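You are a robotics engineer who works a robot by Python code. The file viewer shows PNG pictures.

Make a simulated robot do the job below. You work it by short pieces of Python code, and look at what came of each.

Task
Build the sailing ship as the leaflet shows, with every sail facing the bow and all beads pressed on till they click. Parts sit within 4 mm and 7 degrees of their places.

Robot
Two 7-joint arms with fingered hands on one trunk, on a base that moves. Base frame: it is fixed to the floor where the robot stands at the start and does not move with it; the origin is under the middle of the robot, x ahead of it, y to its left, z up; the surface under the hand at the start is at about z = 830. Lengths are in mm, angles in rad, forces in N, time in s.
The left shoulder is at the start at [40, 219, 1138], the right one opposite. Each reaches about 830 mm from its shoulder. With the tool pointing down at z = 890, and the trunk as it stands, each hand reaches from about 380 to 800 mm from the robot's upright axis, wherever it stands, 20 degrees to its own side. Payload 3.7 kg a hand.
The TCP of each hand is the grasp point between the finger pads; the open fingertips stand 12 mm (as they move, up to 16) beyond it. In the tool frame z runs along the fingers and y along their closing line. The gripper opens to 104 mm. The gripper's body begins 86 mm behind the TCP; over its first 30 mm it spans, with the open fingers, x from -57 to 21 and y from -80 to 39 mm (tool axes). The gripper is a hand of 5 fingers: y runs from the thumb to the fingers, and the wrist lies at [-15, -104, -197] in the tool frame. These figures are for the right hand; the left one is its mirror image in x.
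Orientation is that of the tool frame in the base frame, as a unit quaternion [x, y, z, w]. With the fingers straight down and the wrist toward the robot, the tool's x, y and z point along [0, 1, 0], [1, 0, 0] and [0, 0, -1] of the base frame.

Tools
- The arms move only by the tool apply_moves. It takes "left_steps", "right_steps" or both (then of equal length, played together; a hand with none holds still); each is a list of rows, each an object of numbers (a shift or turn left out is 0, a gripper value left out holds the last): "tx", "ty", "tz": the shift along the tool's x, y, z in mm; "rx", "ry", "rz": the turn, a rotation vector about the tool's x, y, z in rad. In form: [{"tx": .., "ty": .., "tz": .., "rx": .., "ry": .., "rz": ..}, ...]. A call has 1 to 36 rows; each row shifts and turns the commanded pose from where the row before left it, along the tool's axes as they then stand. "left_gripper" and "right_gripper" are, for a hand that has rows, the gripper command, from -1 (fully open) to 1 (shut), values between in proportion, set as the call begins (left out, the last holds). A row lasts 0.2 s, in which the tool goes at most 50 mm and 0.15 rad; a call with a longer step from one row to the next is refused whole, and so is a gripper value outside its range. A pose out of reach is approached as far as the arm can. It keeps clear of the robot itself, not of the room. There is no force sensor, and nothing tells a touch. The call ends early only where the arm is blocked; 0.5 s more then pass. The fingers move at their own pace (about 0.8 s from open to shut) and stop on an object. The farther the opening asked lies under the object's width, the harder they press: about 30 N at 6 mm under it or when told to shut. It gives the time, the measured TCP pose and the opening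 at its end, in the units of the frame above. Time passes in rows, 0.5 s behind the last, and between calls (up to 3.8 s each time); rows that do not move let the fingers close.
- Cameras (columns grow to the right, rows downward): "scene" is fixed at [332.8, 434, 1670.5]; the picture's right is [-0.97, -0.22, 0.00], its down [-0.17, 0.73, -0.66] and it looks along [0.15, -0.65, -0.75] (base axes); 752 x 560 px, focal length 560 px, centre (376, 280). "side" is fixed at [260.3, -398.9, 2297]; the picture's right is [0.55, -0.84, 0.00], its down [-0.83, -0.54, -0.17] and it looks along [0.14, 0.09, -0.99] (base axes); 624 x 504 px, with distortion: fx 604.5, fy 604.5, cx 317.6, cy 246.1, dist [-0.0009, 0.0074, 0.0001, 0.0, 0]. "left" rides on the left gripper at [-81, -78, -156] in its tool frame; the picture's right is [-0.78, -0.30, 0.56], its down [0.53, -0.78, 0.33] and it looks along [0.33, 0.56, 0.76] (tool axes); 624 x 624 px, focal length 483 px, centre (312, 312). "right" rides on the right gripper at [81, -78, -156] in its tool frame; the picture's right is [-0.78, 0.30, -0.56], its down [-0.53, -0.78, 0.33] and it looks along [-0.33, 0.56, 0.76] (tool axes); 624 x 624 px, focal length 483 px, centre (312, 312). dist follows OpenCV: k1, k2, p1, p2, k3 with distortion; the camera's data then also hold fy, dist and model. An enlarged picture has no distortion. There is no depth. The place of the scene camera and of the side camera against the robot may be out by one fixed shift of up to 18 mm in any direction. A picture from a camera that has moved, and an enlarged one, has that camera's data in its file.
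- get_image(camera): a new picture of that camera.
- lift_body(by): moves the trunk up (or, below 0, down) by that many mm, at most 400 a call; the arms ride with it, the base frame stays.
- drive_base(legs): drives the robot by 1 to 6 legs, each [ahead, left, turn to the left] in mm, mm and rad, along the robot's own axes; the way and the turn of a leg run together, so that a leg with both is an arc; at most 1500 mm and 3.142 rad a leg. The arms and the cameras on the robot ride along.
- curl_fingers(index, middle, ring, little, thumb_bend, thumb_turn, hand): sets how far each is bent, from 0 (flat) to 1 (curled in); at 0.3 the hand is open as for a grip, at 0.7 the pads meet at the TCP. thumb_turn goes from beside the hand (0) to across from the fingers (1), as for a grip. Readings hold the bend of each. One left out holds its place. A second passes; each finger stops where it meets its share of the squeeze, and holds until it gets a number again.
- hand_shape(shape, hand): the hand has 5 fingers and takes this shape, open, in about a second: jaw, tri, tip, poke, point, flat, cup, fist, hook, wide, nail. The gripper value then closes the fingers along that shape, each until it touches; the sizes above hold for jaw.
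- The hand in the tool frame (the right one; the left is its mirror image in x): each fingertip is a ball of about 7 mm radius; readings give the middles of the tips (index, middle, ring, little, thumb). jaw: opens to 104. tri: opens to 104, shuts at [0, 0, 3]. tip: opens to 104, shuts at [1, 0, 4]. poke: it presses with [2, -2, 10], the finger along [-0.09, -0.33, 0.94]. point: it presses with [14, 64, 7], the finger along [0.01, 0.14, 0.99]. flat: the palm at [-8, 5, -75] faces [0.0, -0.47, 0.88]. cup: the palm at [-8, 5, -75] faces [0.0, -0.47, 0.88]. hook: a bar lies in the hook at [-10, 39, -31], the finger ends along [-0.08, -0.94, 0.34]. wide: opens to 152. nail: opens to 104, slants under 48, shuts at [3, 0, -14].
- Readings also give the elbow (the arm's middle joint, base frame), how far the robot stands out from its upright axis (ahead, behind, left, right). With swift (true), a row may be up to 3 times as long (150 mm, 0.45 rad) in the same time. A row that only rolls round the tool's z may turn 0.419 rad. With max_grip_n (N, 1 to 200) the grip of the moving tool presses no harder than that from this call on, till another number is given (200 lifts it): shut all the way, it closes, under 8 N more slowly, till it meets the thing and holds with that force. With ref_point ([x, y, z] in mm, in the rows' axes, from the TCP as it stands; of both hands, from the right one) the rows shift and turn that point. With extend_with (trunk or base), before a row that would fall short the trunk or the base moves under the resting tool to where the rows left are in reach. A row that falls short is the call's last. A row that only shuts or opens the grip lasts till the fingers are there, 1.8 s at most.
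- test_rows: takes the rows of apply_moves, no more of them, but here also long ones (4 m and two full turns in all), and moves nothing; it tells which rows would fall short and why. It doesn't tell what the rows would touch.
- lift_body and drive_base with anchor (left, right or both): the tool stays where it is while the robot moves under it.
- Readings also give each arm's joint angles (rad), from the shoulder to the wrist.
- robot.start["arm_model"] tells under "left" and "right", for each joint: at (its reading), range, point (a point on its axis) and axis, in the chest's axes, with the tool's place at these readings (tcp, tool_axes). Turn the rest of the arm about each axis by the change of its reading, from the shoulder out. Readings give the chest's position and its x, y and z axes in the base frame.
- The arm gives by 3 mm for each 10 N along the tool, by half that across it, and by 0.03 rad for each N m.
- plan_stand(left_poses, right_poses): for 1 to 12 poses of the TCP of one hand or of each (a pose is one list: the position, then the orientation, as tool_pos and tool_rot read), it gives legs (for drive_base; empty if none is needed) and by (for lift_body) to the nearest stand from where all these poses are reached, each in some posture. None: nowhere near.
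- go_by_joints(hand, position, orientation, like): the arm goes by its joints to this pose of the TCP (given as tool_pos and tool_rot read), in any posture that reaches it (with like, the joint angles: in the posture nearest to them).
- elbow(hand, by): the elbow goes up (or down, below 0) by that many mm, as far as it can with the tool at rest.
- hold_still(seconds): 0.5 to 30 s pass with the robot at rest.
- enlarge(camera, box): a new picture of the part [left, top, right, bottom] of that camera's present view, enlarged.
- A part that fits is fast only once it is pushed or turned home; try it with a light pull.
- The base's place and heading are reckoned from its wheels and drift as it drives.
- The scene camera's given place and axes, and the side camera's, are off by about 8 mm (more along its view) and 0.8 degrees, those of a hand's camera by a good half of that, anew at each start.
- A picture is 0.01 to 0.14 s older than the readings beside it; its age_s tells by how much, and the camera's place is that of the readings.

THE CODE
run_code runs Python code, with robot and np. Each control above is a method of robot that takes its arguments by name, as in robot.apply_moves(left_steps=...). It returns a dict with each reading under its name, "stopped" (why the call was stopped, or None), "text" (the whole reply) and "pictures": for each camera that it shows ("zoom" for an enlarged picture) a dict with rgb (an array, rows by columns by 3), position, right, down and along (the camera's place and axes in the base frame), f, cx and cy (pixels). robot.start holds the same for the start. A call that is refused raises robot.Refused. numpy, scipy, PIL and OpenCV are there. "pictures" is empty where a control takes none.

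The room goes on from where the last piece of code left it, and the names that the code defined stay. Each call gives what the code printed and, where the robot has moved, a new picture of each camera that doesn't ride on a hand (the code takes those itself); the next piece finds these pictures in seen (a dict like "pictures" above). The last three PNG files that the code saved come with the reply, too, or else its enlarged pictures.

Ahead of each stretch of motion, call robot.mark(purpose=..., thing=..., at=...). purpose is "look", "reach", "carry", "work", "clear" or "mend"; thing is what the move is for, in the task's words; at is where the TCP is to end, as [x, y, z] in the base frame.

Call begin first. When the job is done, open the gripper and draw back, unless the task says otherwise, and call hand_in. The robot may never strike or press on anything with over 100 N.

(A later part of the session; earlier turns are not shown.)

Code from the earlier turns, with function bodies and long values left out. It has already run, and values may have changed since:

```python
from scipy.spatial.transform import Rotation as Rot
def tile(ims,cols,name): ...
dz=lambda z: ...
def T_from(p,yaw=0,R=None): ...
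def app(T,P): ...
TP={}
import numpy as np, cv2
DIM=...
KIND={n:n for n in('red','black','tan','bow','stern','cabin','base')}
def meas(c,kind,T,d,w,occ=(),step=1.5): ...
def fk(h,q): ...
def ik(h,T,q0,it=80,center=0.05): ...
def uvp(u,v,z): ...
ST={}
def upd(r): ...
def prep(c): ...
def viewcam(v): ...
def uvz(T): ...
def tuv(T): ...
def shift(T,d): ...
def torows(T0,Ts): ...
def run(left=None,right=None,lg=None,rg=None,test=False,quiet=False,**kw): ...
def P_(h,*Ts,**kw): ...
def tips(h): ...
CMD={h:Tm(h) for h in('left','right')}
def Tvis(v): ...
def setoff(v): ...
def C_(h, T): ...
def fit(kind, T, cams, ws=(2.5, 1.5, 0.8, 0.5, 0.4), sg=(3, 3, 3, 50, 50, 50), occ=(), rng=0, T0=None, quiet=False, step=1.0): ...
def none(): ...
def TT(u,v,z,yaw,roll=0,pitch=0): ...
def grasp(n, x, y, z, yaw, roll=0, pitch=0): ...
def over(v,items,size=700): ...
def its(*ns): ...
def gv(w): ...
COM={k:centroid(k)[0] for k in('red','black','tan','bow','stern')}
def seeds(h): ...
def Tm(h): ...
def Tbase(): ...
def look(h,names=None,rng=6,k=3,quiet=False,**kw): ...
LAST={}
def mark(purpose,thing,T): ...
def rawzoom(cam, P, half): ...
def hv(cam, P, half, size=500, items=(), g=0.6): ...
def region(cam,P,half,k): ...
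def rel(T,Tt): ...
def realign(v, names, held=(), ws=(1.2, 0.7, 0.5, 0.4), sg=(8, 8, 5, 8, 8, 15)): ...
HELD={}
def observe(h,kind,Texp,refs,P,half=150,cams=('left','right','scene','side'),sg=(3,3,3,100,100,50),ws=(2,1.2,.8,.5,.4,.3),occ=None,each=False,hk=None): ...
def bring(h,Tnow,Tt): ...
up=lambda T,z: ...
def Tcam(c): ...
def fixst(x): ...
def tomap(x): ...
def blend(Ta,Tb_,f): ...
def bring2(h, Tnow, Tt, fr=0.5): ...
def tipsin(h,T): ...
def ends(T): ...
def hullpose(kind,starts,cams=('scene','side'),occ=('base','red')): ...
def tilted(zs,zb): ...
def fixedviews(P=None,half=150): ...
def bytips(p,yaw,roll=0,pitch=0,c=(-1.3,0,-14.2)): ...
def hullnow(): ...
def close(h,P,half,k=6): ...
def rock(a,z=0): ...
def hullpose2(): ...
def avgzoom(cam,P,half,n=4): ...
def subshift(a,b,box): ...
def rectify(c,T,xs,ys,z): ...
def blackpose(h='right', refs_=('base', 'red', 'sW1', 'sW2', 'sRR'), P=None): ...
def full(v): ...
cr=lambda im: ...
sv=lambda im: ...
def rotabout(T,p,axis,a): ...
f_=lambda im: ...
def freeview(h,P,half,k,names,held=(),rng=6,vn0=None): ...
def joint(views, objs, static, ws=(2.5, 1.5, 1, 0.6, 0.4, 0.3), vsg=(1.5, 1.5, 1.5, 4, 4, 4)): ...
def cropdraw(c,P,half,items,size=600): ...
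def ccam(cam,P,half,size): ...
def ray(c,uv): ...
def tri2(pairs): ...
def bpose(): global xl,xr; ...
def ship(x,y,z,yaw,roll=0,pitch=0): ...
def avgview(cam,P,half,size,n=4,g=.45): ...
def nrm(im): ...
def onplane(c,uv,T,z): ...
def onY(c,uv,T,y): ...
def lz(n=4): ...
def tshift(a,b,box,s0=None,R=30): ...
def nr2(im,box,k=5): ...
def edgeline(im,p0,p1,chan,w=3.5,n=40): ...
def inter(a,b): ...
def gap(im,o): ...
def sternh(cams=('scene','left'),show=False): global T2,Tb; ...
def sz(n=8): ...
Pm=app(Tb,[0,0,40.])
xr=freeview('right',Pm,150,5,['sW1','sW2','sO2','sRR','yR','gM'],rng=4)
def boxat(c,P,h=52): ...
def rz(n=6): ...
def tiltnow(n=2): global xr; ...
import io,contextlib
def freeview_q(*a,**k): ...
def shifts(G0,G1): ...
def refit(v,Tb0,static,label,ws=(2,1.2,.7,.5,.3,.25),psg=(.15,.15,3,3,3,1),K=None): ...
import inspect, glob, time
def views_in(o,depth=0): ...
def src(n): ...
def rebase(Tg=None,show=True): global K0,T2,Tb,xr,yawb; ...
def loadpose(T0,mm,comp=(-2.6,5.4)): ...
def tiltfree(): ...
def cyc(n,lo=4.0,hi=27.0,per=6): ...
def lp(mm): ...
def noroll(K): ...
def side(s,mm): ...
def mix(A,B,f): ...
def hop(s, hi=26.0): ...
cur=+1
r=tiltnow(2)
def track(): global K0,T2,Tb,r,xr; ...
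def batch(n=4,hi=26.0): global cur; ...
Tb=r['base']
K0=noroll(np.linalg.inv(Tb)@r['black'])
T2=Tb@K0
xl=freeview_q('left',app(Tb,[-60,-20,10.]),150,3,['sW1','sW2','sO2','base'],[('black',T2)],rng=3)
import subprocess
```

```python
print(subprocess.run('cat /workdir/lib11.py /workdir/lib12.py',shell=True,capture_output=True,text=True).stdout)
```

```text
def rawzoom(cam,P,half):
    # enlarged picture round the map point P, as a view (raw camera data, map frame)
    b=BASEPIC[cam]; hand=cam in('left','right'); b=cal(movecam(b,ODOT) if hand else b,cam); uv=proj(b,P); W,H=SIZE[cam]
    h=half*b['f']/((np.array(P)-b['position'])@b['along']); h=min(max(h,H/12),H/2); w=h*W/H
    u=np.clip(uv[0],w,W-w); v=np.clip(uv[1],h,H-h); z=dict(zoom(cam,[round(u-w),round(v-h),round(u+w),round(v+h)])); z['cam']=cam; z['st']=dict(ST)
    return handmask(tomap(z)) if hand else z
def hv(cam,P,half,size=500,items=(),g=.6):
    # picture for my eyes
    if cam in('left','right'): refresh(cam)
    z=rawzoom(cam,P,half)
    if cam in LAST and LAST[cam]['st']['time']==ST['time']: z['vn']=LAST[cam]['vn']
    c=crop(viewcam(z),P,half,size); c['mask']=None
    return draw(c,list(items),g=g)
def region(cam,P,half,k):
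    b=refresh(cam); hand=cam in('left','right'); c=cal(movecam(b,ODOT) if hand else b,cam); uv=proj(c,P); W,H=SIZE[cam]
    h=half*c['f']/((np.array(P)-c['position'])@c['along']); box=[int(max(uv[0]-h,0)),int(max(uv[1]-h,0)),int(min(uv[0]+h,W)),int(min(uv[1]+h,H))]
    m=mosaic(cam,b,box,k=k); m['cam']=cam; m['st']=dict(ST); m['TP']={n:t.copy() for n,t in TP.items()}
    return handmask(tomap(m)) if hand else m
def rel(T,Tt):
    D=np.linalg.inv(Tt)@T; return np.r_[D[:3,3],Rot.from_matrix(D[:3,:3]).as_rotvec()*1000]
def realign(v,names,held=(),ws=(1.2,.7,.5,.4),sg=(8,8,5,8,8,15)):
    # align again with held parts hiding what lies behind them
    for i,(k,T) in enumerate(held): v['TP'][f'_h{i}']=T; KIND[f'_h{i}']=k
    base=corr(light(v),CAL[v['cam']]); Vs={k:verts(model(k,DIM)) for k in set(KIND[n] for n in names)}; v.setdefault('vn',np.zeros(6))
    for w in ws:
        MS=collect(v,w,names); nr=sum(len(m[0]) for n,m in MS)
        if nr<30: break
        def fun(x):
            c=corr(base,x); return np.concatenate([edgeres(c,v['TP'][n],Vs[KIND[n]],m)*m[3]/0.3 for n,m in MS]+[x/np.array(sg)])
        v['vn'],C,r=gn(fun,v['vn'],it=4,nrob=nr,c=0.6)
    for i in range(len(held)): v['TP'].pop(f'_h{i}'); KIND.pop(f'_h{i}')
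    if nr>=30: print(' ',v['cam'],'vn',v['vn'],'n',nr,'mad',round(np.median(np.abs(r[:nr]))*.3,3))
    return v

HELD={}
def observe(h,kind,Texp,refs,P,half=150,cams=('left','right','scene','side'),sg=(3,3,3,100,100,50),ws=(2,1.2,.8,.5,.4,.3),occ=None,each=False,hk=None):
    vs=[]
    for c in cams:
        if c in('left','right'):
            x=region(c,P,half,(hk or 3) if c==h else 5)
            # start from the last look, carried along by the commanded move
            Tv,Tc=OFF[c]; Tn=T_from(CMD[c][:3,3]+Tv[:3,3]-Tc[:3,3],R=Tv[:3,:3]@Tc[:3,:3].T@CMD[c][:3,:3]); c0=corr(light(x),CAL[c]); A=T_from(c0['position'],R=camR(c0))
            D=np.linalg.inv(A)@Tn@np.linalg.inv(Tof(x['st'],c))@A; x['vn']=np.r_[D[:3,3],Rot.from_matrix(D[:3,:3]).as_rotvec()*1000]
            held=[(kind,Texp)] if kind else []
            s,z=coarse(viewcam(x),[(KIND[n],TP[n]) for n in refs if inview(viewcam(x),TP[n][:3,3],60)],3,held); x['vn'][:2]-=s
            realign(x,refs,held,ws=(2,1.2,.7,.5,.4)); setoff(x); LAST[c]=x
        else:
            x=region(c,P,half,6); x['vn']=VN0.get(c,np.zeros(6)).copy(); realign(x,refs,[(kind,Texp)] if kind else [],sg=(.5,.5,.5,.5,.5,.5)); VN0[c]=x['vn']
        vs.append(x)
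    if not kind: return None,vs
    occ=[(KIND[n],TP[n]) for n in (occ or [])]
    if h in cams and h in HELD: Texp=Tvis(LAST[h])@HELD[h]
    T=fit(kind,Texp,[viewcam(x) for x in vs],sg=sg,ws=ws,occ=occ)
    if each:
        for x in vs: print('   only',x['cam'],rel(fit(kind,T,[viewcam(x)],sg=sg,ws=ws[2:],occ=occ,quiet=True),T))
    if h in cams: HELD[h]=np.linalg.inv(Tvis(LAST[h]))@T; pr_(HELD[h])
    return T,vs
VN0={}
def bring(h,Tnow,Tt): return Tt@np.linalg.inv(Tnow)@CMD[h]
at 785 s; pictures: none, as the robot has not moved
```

```python
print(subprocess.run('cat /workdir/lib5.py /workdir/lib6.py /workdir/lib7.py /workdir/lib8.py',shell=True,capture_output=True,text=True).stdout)
```

```text
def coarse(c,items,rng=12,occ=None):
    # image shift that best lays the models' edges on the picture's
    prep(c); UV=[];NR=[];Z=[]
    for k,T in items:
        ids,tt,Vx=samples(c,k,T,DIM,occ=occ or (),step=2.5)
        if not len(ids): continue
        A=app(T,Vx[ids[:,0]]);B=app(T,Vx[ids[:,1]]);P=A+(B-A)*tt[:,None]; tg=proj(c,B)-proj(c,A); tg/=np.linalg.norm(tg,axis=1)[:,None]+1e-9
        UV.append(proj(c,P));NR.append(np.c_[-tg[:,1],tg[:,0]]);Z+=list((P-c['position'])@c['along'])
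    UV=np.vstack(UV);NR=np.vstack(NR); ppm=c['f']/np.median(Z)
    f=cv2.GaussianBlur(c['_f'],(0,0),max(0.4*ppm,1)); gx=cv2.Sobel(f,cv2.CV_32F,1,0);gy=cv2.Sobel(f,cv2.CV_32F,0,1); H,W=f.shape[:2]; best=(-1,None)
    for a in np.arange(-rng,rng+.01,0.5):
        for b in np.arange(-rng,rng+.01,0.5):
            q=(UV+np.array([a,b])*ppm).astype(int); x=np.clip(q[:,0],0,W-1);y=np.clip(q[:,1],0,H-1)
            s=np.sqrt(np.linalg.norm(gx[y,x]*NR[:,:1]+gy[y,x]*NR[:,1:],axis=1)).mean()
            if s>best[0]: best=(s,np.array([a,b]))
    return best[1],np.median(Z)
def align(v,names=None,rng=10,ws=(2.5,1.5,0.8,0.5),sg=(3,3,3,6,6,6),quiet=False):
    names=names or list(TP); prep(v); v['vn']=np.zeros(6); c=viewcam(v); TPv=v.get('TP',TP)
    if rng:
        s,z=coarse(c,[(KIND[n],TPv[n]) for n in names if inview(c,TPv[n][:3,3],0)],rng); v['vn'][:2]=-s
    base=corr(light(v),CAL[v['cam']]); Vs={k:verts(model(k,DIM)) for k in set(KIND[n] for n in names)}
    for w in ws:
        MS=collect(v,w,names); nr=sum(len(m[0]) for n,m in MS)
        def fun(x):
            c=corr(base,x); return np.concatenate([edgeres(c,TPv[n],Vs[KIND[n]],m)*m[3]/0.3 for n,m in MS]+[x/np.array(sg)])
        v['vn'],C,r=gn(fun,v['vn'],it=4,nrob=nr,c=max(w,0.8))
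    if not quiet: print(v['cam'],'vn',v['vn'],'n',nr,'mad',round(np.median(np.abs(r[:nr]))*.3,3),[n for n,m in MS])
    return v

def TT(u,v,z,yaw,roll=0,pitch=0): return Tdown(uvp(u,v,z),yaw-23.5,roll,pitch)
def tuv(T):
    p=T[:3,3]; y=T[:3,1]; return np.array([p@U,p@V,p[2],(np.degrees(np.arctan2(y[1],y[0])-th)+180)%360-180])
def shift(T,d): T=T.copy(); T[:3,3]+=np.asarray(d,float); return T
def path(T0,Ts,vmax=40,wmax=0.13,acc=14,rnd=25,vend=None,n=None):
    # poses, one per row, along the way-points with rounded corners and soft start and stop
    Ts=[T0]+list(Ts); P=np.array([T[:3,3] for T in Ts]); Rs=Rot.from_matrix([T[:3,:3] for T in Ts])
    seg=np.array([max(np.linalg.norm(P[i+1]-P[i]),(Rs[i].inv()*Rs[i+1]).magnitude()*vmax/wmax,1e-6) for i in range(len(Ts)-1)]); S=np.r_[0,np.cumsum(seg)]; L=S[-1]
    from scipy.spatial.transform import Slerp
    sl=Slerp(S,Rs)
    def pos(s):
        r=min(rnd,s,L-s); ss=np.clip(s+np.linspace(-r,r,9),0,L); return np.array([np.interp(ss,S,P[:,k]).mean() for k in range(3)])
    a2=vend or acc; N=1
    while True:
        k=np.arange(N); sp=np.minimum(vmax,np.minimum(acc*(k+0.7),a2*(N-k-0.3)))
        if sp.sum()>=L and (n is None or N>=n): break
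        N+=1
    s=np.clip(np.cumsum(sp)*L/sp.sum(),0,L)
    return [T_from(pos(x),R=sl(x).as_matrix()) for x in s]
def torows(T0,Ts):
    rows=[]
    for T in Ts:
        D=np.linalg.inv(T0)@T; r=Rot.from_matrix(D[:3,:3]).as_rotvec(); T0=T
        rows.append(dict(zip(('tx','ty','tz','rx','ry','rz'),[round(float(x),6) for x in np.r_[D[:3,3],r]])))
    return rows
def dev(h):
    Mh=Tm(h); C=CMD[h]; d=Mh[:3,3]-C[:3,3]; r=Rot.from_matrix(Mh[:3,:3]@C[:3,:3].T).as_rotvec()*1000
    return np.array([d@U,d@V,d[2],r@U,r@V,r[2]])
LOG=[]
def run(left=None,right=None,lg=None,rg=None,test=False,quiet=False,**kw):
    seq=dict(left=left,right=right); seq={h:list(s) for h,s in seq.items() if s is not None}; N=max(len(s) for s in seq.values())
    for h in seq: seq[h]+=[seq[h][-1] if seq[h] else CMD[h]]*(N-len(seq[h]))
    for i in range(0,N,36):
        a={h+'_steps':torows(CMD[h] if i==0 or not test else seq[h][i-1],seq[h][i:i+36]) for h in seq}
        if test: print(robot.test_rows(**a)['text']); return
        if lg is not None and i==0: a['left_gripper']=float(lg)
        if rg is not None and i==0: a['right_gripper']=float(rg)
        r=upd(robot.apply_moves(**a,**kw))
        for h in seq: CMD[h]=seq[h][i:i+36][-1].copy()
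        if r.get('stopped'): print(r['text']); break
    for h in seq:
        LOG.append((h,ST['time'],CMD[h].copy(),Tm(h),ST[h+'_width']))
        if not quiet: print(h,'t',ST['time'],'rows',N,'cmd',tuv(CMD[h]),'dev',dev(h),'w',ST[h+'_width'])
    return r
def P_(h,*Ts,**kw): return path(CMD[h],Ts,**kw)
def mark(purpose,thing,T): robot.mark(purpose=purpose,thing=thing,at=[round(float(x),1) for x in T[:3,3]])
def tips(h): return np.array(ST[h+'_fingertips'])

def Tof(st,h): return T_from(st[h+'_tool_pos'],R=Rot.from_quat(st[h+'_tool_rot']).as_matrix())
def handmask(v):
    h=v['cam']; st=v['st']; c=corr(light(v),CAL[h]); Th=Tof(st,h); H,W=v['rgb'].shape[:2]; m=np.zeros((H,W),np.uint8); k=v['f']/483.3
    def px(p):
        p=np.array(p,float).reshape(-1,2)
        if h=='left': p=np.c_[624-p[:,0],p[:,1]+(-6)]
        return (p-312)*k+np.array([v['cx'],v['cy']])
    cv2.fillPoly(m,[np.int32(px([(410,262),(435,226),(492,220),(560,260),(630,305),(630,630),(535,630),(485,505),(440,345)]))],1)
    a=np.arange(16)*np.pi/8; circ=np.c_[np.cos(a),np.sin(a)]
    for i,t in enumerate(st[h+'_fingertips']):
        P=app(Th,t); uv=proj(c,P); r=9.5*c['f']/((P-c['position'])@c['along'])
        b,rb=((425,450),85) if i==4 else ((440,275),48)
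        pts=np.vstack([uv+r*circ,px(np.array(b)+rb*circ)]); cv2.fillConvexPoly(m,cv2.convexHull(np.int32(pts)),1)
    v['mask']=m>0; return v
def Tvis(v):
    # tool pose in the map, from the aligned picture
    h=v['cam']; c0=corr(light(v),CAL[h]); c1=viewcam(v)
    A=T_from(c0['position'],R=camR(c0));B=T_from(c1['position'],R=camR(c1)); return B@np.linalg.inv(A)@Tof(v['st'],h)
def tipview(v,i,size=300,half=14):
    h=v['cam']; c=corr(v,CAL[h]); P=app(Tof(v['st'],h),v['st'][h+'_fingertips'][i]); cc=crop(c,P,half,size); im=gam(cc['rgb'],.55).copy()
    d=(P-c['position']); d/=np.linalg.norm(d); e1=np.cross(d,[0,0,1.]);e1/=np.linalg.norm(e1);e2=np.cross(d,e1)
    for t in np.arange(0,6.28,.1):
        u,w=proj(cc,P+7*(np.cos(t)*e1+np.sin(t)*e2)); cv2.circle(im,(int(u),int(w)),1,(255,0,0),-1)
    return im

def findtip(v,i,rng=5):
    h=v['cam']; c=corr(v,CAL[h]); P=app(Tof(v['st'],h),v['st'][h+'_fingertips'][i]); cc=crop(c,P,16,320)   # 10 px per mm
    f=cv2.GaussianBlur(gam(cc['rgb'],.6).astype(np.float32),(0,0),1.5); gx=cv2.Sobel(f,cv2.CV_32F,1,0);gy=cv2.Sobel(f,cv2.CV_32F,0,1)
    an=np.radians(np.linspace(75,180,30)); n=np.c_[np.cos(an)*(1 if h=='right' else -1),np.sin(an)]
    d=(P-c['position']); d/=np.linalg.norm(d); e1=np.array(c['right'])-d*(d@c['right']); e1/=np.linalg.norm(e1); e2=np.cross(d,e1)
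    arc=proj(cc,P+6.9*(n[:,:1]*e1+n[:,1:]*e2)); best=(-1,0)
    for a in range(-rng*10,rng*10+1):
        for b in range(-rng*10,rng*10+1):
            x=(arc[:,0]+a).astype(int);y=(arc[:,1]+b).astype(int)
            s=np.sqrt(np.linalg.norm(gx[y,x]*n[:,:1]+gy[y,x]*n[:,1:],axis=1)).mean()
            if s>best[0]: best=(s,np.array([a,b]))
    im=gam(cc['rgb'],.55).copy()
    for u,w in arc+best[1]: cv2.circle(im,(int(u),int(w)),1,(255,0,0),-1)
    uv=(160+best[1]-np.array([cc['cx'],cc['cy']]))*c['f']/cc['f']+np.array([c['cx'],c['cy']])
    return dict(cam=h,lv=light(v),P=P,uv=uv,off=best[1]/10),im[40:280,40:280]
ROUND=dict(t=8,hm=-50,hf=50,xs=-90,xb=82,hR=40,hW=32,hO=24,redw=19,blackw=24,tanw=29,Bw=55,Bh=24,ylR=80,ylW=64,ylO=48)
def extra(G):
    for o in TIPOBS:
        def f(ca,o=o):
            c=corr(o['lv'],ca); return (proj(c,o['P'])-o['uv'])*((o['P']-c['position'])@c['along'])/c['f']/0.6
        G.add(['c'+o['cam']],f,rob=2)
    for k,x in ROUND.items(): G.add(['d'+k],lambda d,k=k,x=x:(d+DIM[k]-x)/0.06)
at 785 s; pictures: none, as the robot has not moved
```

```python
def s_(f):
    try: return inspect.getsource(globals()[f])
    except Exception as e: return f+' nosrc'
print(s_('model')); print(DIM); print(COM); print({k:np.round(uvz(v),1).tolist() for k,v in TP.items()}); print(KIND)
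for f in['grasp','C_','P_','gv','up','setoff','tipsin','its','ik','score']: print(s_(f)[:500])
```

```text
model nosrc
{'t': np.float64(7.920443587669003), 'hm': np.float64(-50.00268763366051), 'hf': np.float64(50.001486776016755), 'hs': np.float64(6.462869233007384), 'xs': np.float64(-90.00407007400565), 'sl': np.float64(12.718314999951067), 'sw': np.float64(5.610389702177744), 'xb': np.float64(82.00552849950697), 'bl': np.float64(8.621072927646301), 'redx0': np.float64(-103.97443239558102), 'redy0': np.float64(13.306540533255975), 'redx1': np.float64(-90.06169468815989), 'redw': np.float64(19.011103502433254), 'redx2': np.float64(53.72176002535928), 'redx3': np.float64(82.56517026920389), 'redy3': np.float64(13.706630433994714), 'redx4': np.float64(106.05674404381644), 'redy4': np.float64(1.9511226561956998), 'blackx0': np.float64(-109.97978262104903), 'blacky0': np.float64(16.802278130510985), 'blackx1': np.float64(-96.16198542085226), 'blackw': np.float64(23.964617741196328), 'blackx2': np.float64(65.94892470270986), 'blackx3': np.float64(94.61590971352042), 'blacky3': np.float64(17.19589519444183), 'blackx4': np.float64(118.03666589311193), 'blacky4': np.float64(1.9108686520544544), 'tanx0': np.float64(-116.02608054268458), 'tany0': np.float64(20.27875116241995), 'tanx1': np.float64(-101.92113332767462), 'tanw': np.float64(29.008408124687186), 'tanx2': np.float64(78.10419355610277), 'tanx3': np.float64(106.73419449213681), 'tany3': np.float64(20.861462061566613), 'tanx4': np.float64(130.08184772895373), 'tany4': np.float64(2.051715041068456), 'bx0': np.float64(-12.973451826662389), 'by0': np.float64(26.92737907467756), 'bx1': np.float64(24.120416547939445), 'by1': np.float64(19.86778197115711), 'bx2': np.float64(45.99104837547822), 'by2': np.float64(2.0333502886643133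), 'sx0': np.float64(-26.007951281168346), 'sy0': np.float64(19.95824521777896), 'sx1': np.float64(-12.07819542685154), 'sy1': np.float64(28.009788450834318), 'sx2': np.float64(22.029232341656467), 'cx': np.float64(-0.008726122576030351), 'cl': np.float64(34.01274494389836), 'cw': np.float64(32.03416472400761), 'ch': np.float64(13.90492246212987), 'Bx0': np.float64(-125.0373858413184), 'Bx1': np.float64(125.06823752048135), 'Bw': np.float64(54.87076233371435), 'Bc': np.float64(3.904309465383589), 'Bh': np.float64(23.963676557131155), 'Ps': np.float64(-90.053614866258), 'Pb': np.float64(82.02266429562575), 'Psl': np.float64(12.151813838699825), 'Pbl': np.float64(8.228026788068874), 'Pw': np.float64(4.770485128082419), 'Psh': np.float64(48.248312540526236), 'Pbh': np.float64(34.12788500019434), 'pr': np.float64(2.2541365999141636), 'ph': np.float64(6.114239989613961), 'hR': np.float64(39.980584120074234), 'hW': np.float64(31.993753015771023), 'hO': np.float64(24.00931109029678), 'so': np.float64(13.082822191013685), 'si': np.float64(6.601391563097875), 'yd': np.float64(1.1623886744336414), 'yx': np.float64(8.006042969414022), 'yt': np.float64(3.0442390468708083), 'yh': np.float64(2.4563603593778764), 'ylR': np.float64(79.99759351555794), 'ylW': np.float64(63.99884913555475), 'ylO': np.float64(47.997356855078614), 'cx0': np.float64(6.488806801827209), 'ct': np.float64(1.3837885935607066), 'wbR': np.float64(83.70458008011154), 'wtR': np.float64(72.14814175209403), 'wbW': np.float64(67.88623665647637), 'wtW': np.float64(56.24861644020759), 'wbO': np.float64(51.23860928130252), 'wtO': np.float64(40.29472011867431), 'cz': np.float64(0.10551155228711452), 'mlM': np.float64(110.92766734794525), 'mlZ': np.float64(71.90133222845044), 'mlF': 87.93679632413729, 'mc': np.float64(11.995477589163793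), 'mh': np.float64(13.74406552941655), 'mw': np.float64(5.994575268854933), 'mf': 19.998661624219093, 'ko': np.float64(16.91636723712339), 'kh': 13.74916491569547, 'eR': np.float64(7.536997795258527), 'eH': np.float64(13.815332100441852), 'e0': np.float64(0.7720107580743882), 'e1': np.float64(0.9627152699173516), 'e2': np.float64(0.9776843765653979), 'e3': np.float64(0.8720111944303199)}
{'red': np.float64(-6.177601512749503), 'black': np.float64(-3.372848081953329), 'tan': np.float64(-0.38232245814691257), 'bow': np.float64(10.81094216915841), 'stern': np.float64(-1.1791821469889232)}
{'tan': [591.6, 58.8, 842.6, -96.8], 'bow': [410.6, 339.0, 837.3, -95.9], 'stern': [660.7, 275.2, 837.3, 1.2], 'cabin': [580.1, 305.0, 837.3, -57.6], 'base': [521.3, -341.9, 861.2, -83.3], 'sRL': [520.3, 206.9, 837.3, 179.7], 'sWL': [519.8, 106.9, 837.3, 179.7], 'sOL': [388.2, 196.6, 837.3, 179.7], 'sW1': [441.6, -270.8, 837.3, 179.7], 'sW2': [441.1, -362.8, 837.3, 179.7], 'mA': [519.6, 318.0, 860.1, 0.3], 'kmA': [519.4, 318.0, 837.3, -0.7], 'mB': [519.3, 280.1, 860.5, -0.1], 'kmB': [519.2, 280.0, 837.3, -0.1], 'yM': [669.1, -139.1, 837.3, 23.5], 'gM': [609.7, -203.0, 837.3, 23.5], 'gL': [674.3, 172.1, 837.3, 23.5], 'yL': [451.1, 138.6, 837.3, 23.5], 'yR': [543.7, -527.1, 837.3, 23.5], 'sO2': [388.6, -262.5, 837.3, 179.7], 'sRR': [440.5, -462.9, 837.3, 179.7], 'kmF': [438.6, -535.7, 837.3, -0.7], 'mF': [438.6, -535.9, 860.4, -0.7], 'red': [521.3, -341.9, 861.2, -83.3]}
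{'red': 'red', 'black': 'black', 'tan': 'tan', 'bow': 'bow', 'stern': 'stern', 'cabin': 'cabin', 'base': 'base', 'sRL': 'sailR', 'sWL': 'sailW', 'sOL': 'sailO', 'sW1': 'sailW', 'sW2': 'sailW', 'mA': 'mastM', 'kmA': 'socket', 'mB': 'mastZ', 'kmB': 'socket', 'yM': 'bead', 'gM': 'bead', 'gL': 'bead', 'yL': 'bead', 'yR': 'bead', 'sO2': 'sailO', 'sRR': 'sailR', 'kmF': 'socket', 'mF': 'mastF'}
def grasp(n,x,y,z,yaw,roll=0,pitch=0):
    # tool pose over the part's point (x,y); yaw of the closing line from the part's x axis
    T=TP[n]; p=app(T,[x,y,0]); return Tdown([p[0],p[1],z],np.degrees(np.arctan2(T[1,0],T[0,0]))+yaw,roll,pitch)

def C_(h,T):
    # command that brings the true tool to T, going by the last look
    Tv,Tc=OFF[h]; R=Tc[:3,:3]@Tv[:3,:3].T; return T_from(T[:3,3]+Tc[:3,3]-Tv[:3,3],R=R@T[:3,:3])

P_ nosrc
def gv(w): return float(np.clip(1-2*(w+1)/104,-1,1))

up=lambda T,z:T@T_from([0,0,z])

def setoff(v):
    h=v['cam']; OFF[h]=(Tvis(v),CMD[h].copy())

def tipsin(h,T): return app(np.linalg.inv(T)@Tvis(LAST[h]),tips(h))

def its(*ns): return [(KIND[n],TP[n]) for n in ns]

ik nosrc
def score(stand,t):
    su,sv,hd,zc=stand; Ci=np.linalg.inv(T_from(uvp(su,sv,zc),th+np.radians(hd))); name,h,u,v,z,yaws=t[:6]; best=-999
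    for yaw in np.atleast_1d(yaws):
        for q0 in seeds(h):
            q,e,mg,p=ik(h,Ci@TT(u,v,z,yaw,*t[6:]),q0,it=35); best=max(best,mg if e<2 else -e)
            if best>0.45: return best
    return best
at 785 s; pictures: none, as the robot has not moved
```

View /workdir/runs/start0/leaf_rect.png

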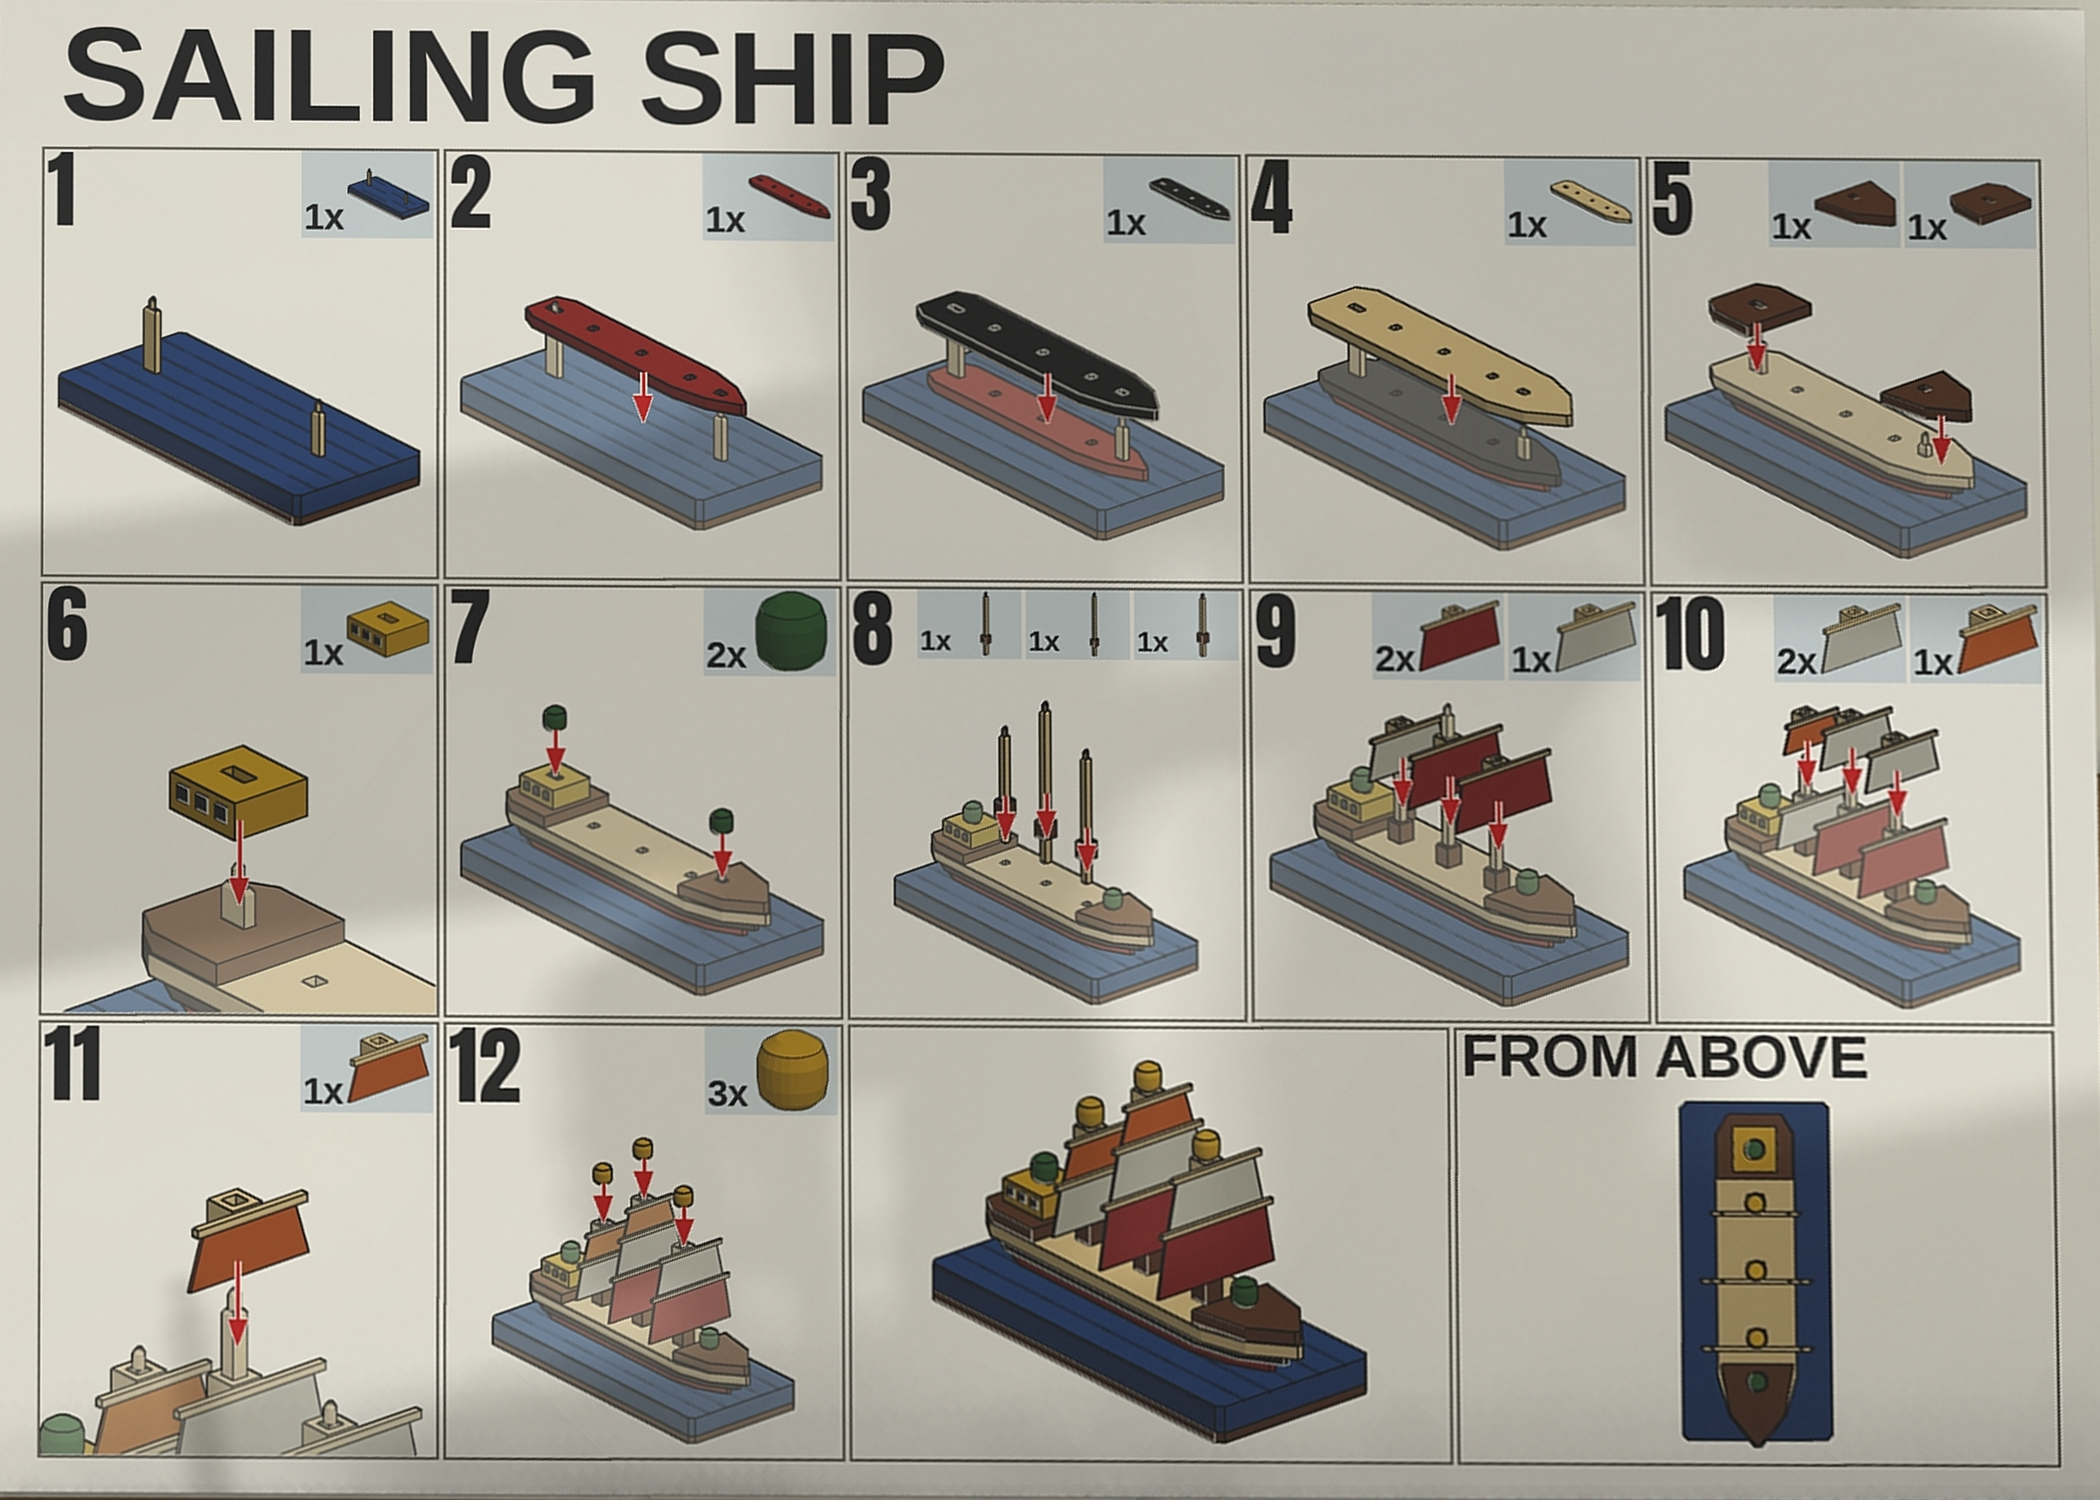

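```python
print('base',uvz(Tbase()),'chest',ST.get('chest') if 'chest' in ST else [k for k in ST if 'chest' in k], ST['left_joint angles'],ST['right_joint angles'])
TP['black']=up(Tb,8); TP['red']=Tb.copy()
def test(h,*Ts):
    t=robot.test_rows(**{h+'_steps':torows(CMD[h],list(Ts))})['text']; print(t[:420].split('fingertips')[0])
TgT=grasp('tan',COM['tan'],0,849,90); print(tuv(TgT))
Tt=ship(0,0,60,90); print(tuv(Tt))
test('left',shift(CMD['left'],dz(80)),TT(570,-100,950,-45),shift(TgT,dz(60)),TgT,shift(TgT,dz(90)),TT(560,-150,950,0),Tt,ship(0,0,22,90))
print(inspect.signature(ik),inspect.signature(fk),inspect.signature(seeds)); print([k for k in ST.keys()])
none()
```

```text
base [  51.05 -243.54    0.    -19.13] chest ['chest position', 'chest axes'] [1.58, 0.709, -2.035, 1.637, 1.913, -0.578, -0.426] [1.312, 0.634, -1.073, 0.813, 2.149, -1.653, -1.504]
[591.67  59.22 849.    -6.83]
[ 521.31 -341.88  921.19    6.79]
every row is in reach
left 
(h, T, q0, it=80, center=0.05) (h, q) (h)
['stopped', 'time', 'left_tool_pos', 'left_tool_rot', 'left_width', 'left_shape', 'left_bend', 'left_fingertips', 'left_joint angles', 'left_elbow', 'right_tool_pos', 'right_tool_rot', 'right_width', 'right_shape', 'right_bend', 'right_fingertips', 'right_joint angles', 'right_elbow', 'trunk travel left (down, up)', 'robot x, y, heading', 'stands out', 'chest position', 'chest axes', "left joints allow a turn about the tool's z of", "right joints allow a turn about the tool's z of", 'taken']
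at 785 s; pictures: scene, side, n.png
```

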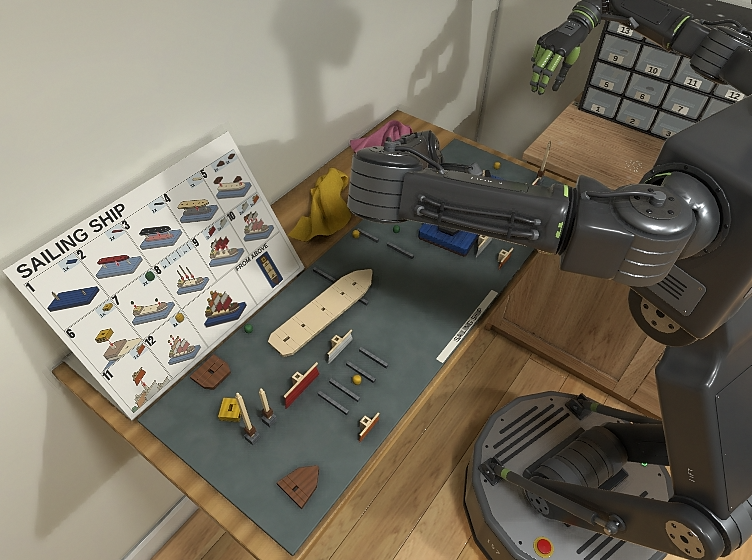

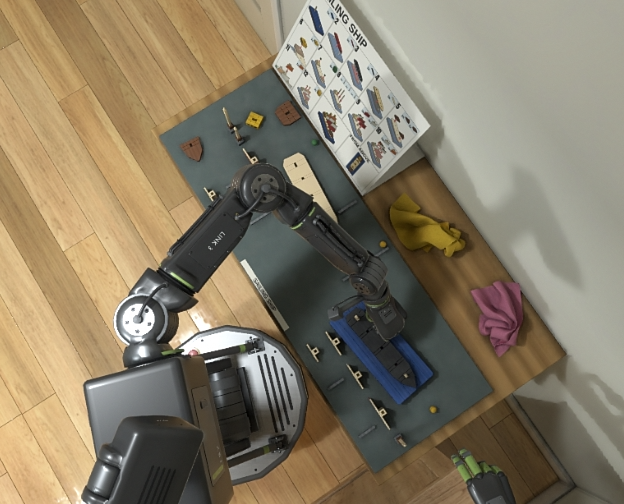

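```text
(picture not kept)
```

```python
yawb=uvz(Tb)[3]
Tu=shift(CMD['left'],dz(85)+np.array(uvp(4,-3,0)))
mark('clear','black hull',Tu)
run(left=P_('left',shift(CMD['left'],dz(22)+np.array(uvp(1.5,-3,0))),Tu,vmax=30,acc=8,vend=14,rnd=8),lg=gv(30))
upd(robot.hand_shape(shape='tri',hand='left'))
mark('reach','tan deck',TgT)
run(left=P_('left',C_('left',TT(570,-90,945,-45)),C_('left',shift(TgT,dz(62))),C_('left',shift(TgT,dz(32))),vmax=45,wmax=0.145,acc=16,vend=9),lg=gv(70))
print(tips('left'))
xl=freeview_q('left',TP['tan'][:3,3],190,3,['tan','gL','yM','sWL','sRL'],rng=8); LAST['left']=xl; setoff(xl); print(xl['vn'],tuv(Tvis(xl)))
print('tips in tan',tipsin('left',TP['tan'])[[0,1,4]],ST['time'])
K0=up(np.eye(4),8); T2=Tb@K0
xr=freeview_q('right',Pm,150,5,['sW1','sW2','sO2','sRR','yR','gM','base'],[('black',T2)],rng=2,vn0=xr['vn'])
r=joint([xr],dict(base=['base',Tb,(1,1,.05,.3,.3,8),None],black=['black',K0,(.3,.3,2,50,30,3),'base']),['sW1','sW2','sO2','sRR','yR','gM'],ws=(2,1.2,.7,.5,.3)); print(rel(r['black'],r['base']))
Tb=r['base']; TP['base']=Tb; TP['red']=Tb.copy(); TP['black']=r['black']; yawb=uvz(Tb)[3]; LAST['right']=xr; setoff(xr)
tile([over(xl,its('tan','gL','yM','sWL'),900),over(xr,its('base','black'),900)],2,'w.png')
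```

```text
left t 787.4 rows 6 cmd [ 539.5  -291.71  942.69  -84.88] dev [-1.48  0.82  0.41 -2.19  8.58  5.59] w 31.9
left t 792.3 rows 14 cmd [590.66  57.52 879.18  -7.34] dev [-4.01  0.95  0.12 -6.38  5.89  5.79] w 73.6
[[ -9.   43.5   4.1]
 [  8.1  42.5   4.3]
 [ 24.5  -7.5 -56.5]
 [ 35.8  -7.8 -61.7]
 [ -0.3 -43.2   2.9]]
[-0.94 -0.05  0.4  -2.68  0.74 -1.96] [586.86  60.25 878.76  -6.89]
tips in tan [[  9.62  38.86  31.39]
 [ -7.48  37.88  31.81]
 [  0.88 -47.82  33.73]] 792.3
base d [ 0.07 -0.01 -0.01 -0.   -0.01 -0.06] sd [0.11 0.05 0.05 0.29 0.28 0.51]
black d [-0.03 -0.12 -0.01  2.85  0.24 -0.21] sd [0.26 0.13 0.2  3.5  1.04 0.89]
[-0.03 -0.12  7.99  2.85  0.24 -0.21]
at 792 s; pictures: scene, side, w.png
```

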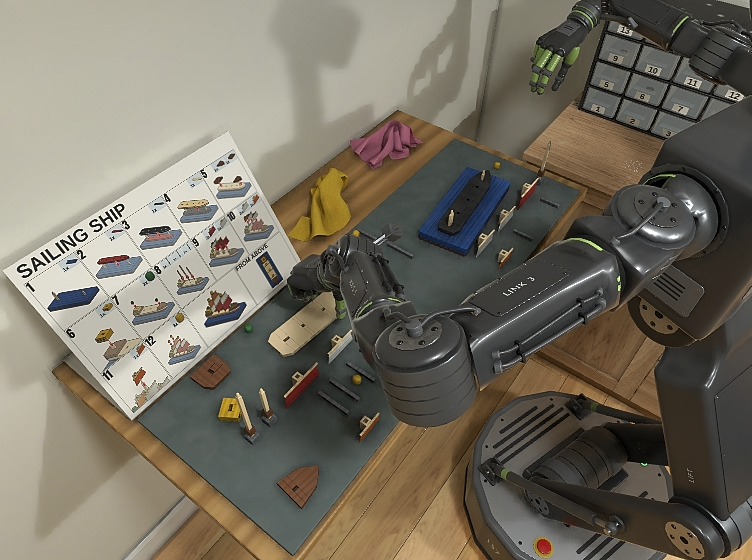

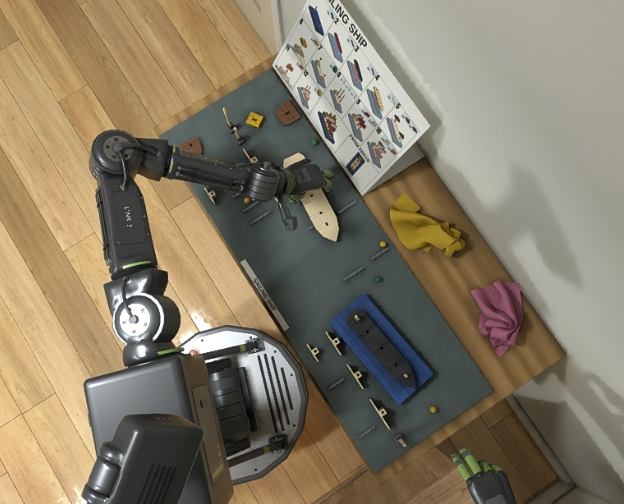

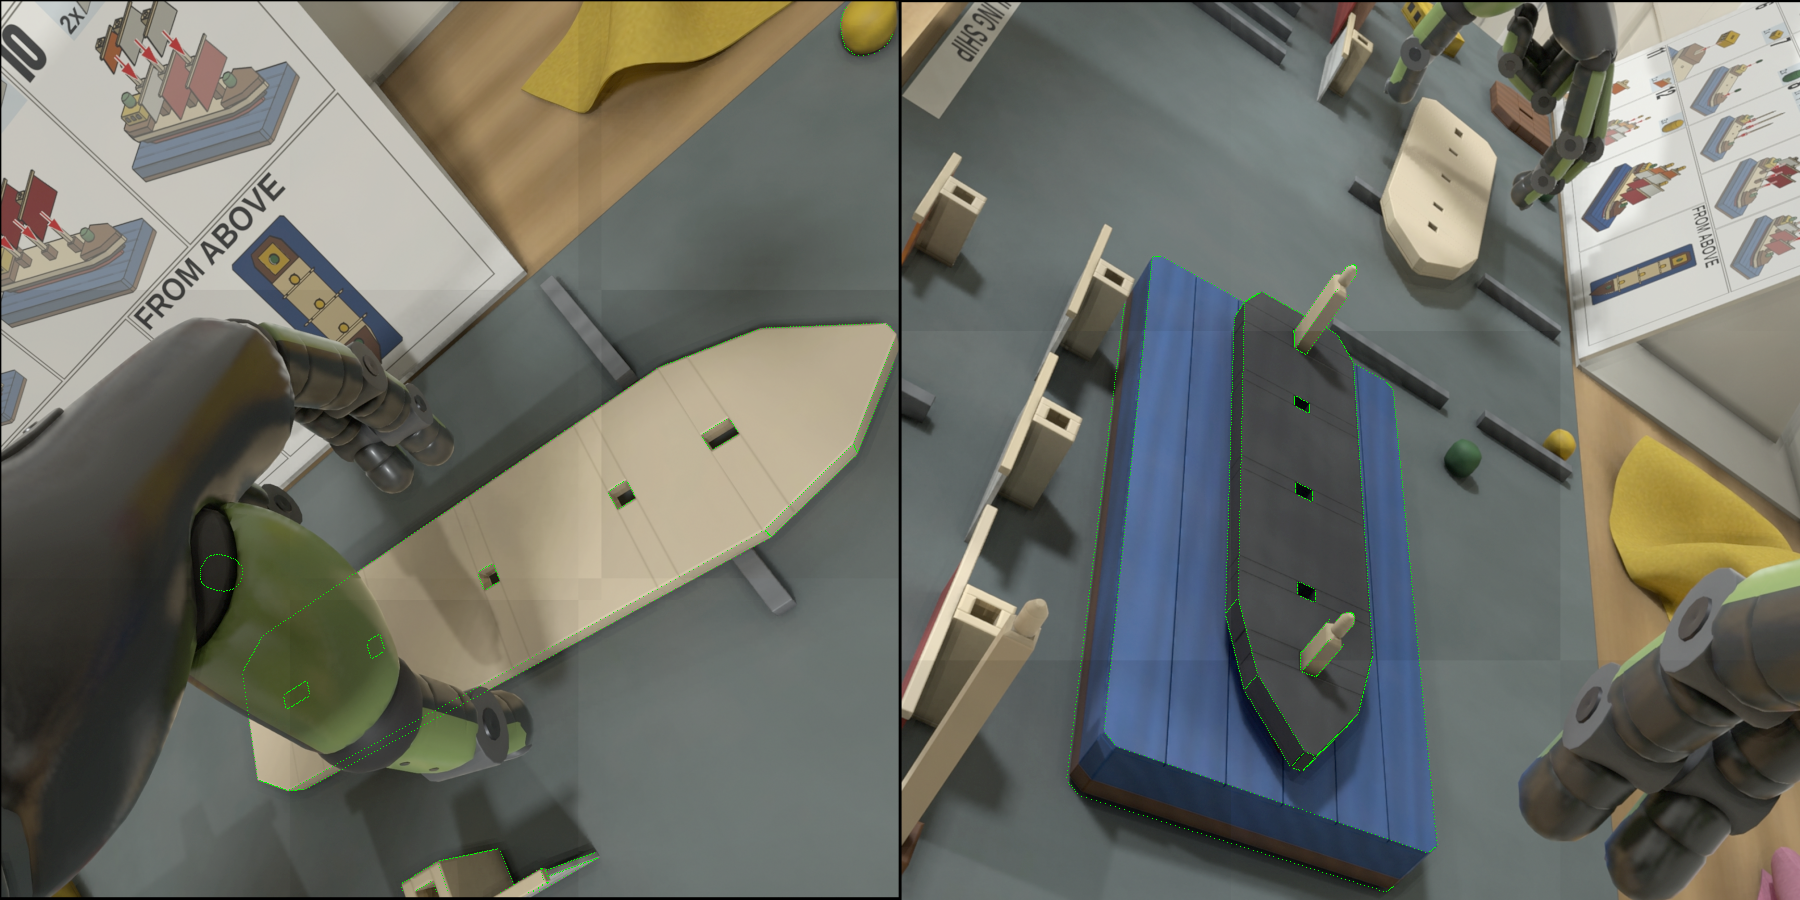

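```python
Tt=TP['tan']
Tg=shift(CMD['left'],4.7*Tt[:3,1]-1.3*Tt[:3,0]+dz(-28.8)); Tg=rotabout(Tg,Tg[:3,3],Tt[:3,0],0.012)
mark('reach','tan deck',Tg)
run(left=P_('left',shift(Tg,dz(14)),Tg,vmax=10,acc=6,vend=3,rnd=6),lg=gv(64))
print(tips('left')[[0,1,4]])
xl=freeview_q('left',TP['tan'][:3,3],190,3,['tan','yM','sWL'],rng=3,vn0=xl['vn']); LAST['left']=xl; setoff(xl)
print('tips in tan',tipsin('left',TP['tan'])[[0,1,4]],ST['time'])
tile([over(xl,its('tan'),800),hv('right',Tt[:3,3],70,800)],2,'w.png')
```

```text
left t 793.9 rows 6 cmd [595.48  58.25 850.37  -7.31] dev [-4.75  1.34 -0.87  0.2  11.39  7.01] w 63.7
[[ -7.6  40.6   4.2]
 [  8.1  39.3   4.4]
 [ -0.1 -40.3   3.4]]
tips in tan [[  6.49  41.09   3.26]
 [ -9.21  39.82   3.69]
 [ -1.13 -39.79   4.84]] 793.9
at 794 s; pictures: scene, side, w.png
```

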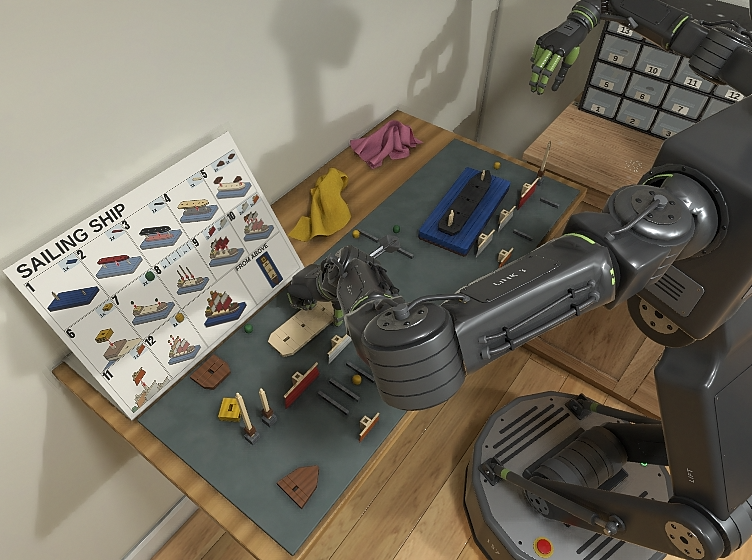

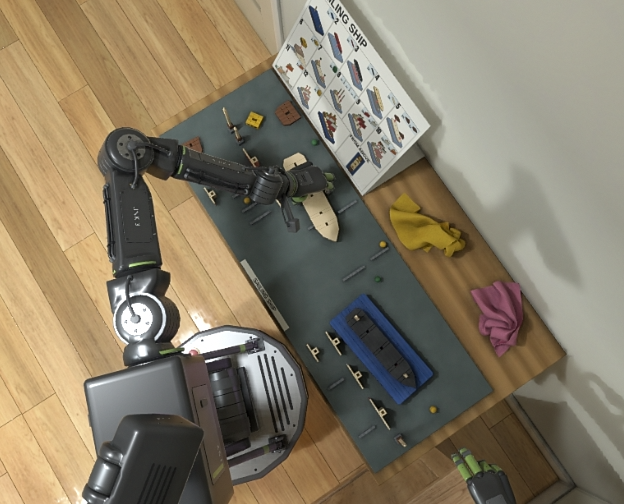

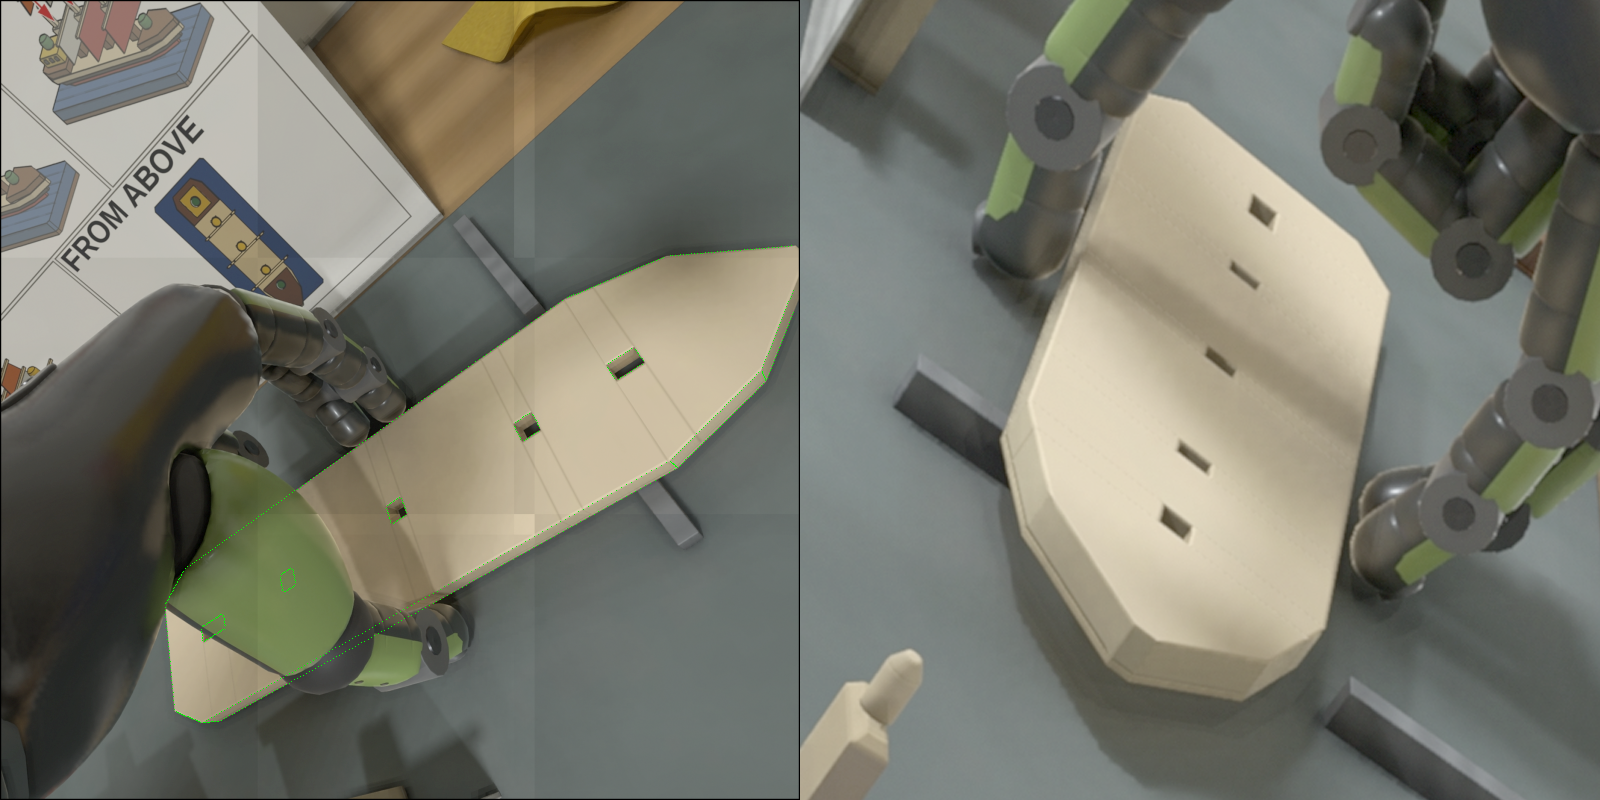

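```python
run(left=[CMD['left']],lg=1,max_grip_n=14); print(tips('left')[[0,1,4]])
mark('carry','tan deck',up(Tb,20))
run(left=[shift(CMD['left'],dz(z)) for z in(5,13,21,26)]); print(tips('left')[[0,1,4]])
Tp=TP.pop('tan'); HELD.pop('left',None)
xl=freeview_q('left',Tp[:3,3]+dz(20),200,3,['yM','sWL'],[('tan',up(Tp,24))],rng=1,vn0=xl['vn']); LAST['left']=xl
xr=freeview_q('right',Tp[:3,3]+dz(20),130,6,['sWL','yM','base'],[('tan',up(Tp,24))],rng=1,vn0=xr['vn'])
Th=fit('tan',up(Tp,24),[viewcam(xl),viewcam(xr)],ws=(5,3,2,1.2,.8,.5,.4),sg=(5,5,8,100,100,60)); print(rel(Th,Tp))
HELD['left']=np.linalg.inv(Tvis(xl))@Th; print('tips in tan',tipsin('left',Th)[[0,1,4]])
tile([over(xl,[('tan',Th)],800),over(xr,[('tan',Th)],800)],2,'w.png')
```

```text
left t 794.8 rows 1 cmd [595.48  58.25 850.37  -7.31] dev [-4.65  1.38 -0.77  0.2  11.39  7.01] w 54.8
[[ -9.7  34.9   3.7]
 [  8.6  35.2   4.7]
 [  0.3 -34.8   3.7]]
left t 796.2 rows 4 cmd [595.48  58.25 876.37  -7.31] dev [-4.88  2.16  0.43  0.2  11.39  7.01] w 24.8
[[ -8.   21.3   3.7]
 [  8.8  20.9   4. ]
 [  0.1 -15.6   2.6]]
fit tan d [  3.25  -5.09  -0.85 186.84 -25.27  -0.48] sd [0.15 0.06 0.1  5.84 0.86 0.64] n [173, 172] mad [0.199, 0.211]
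[  3.25  -5.09  23.15 186.84 -25.27  -0.48]
tips in tan [[  4.67  27.67   1.99]
 [-12.11  27.42   2.89]
 [ -3.28  -8.26  10.58]]
at 797 s; pictures: scene, side, w.png
```

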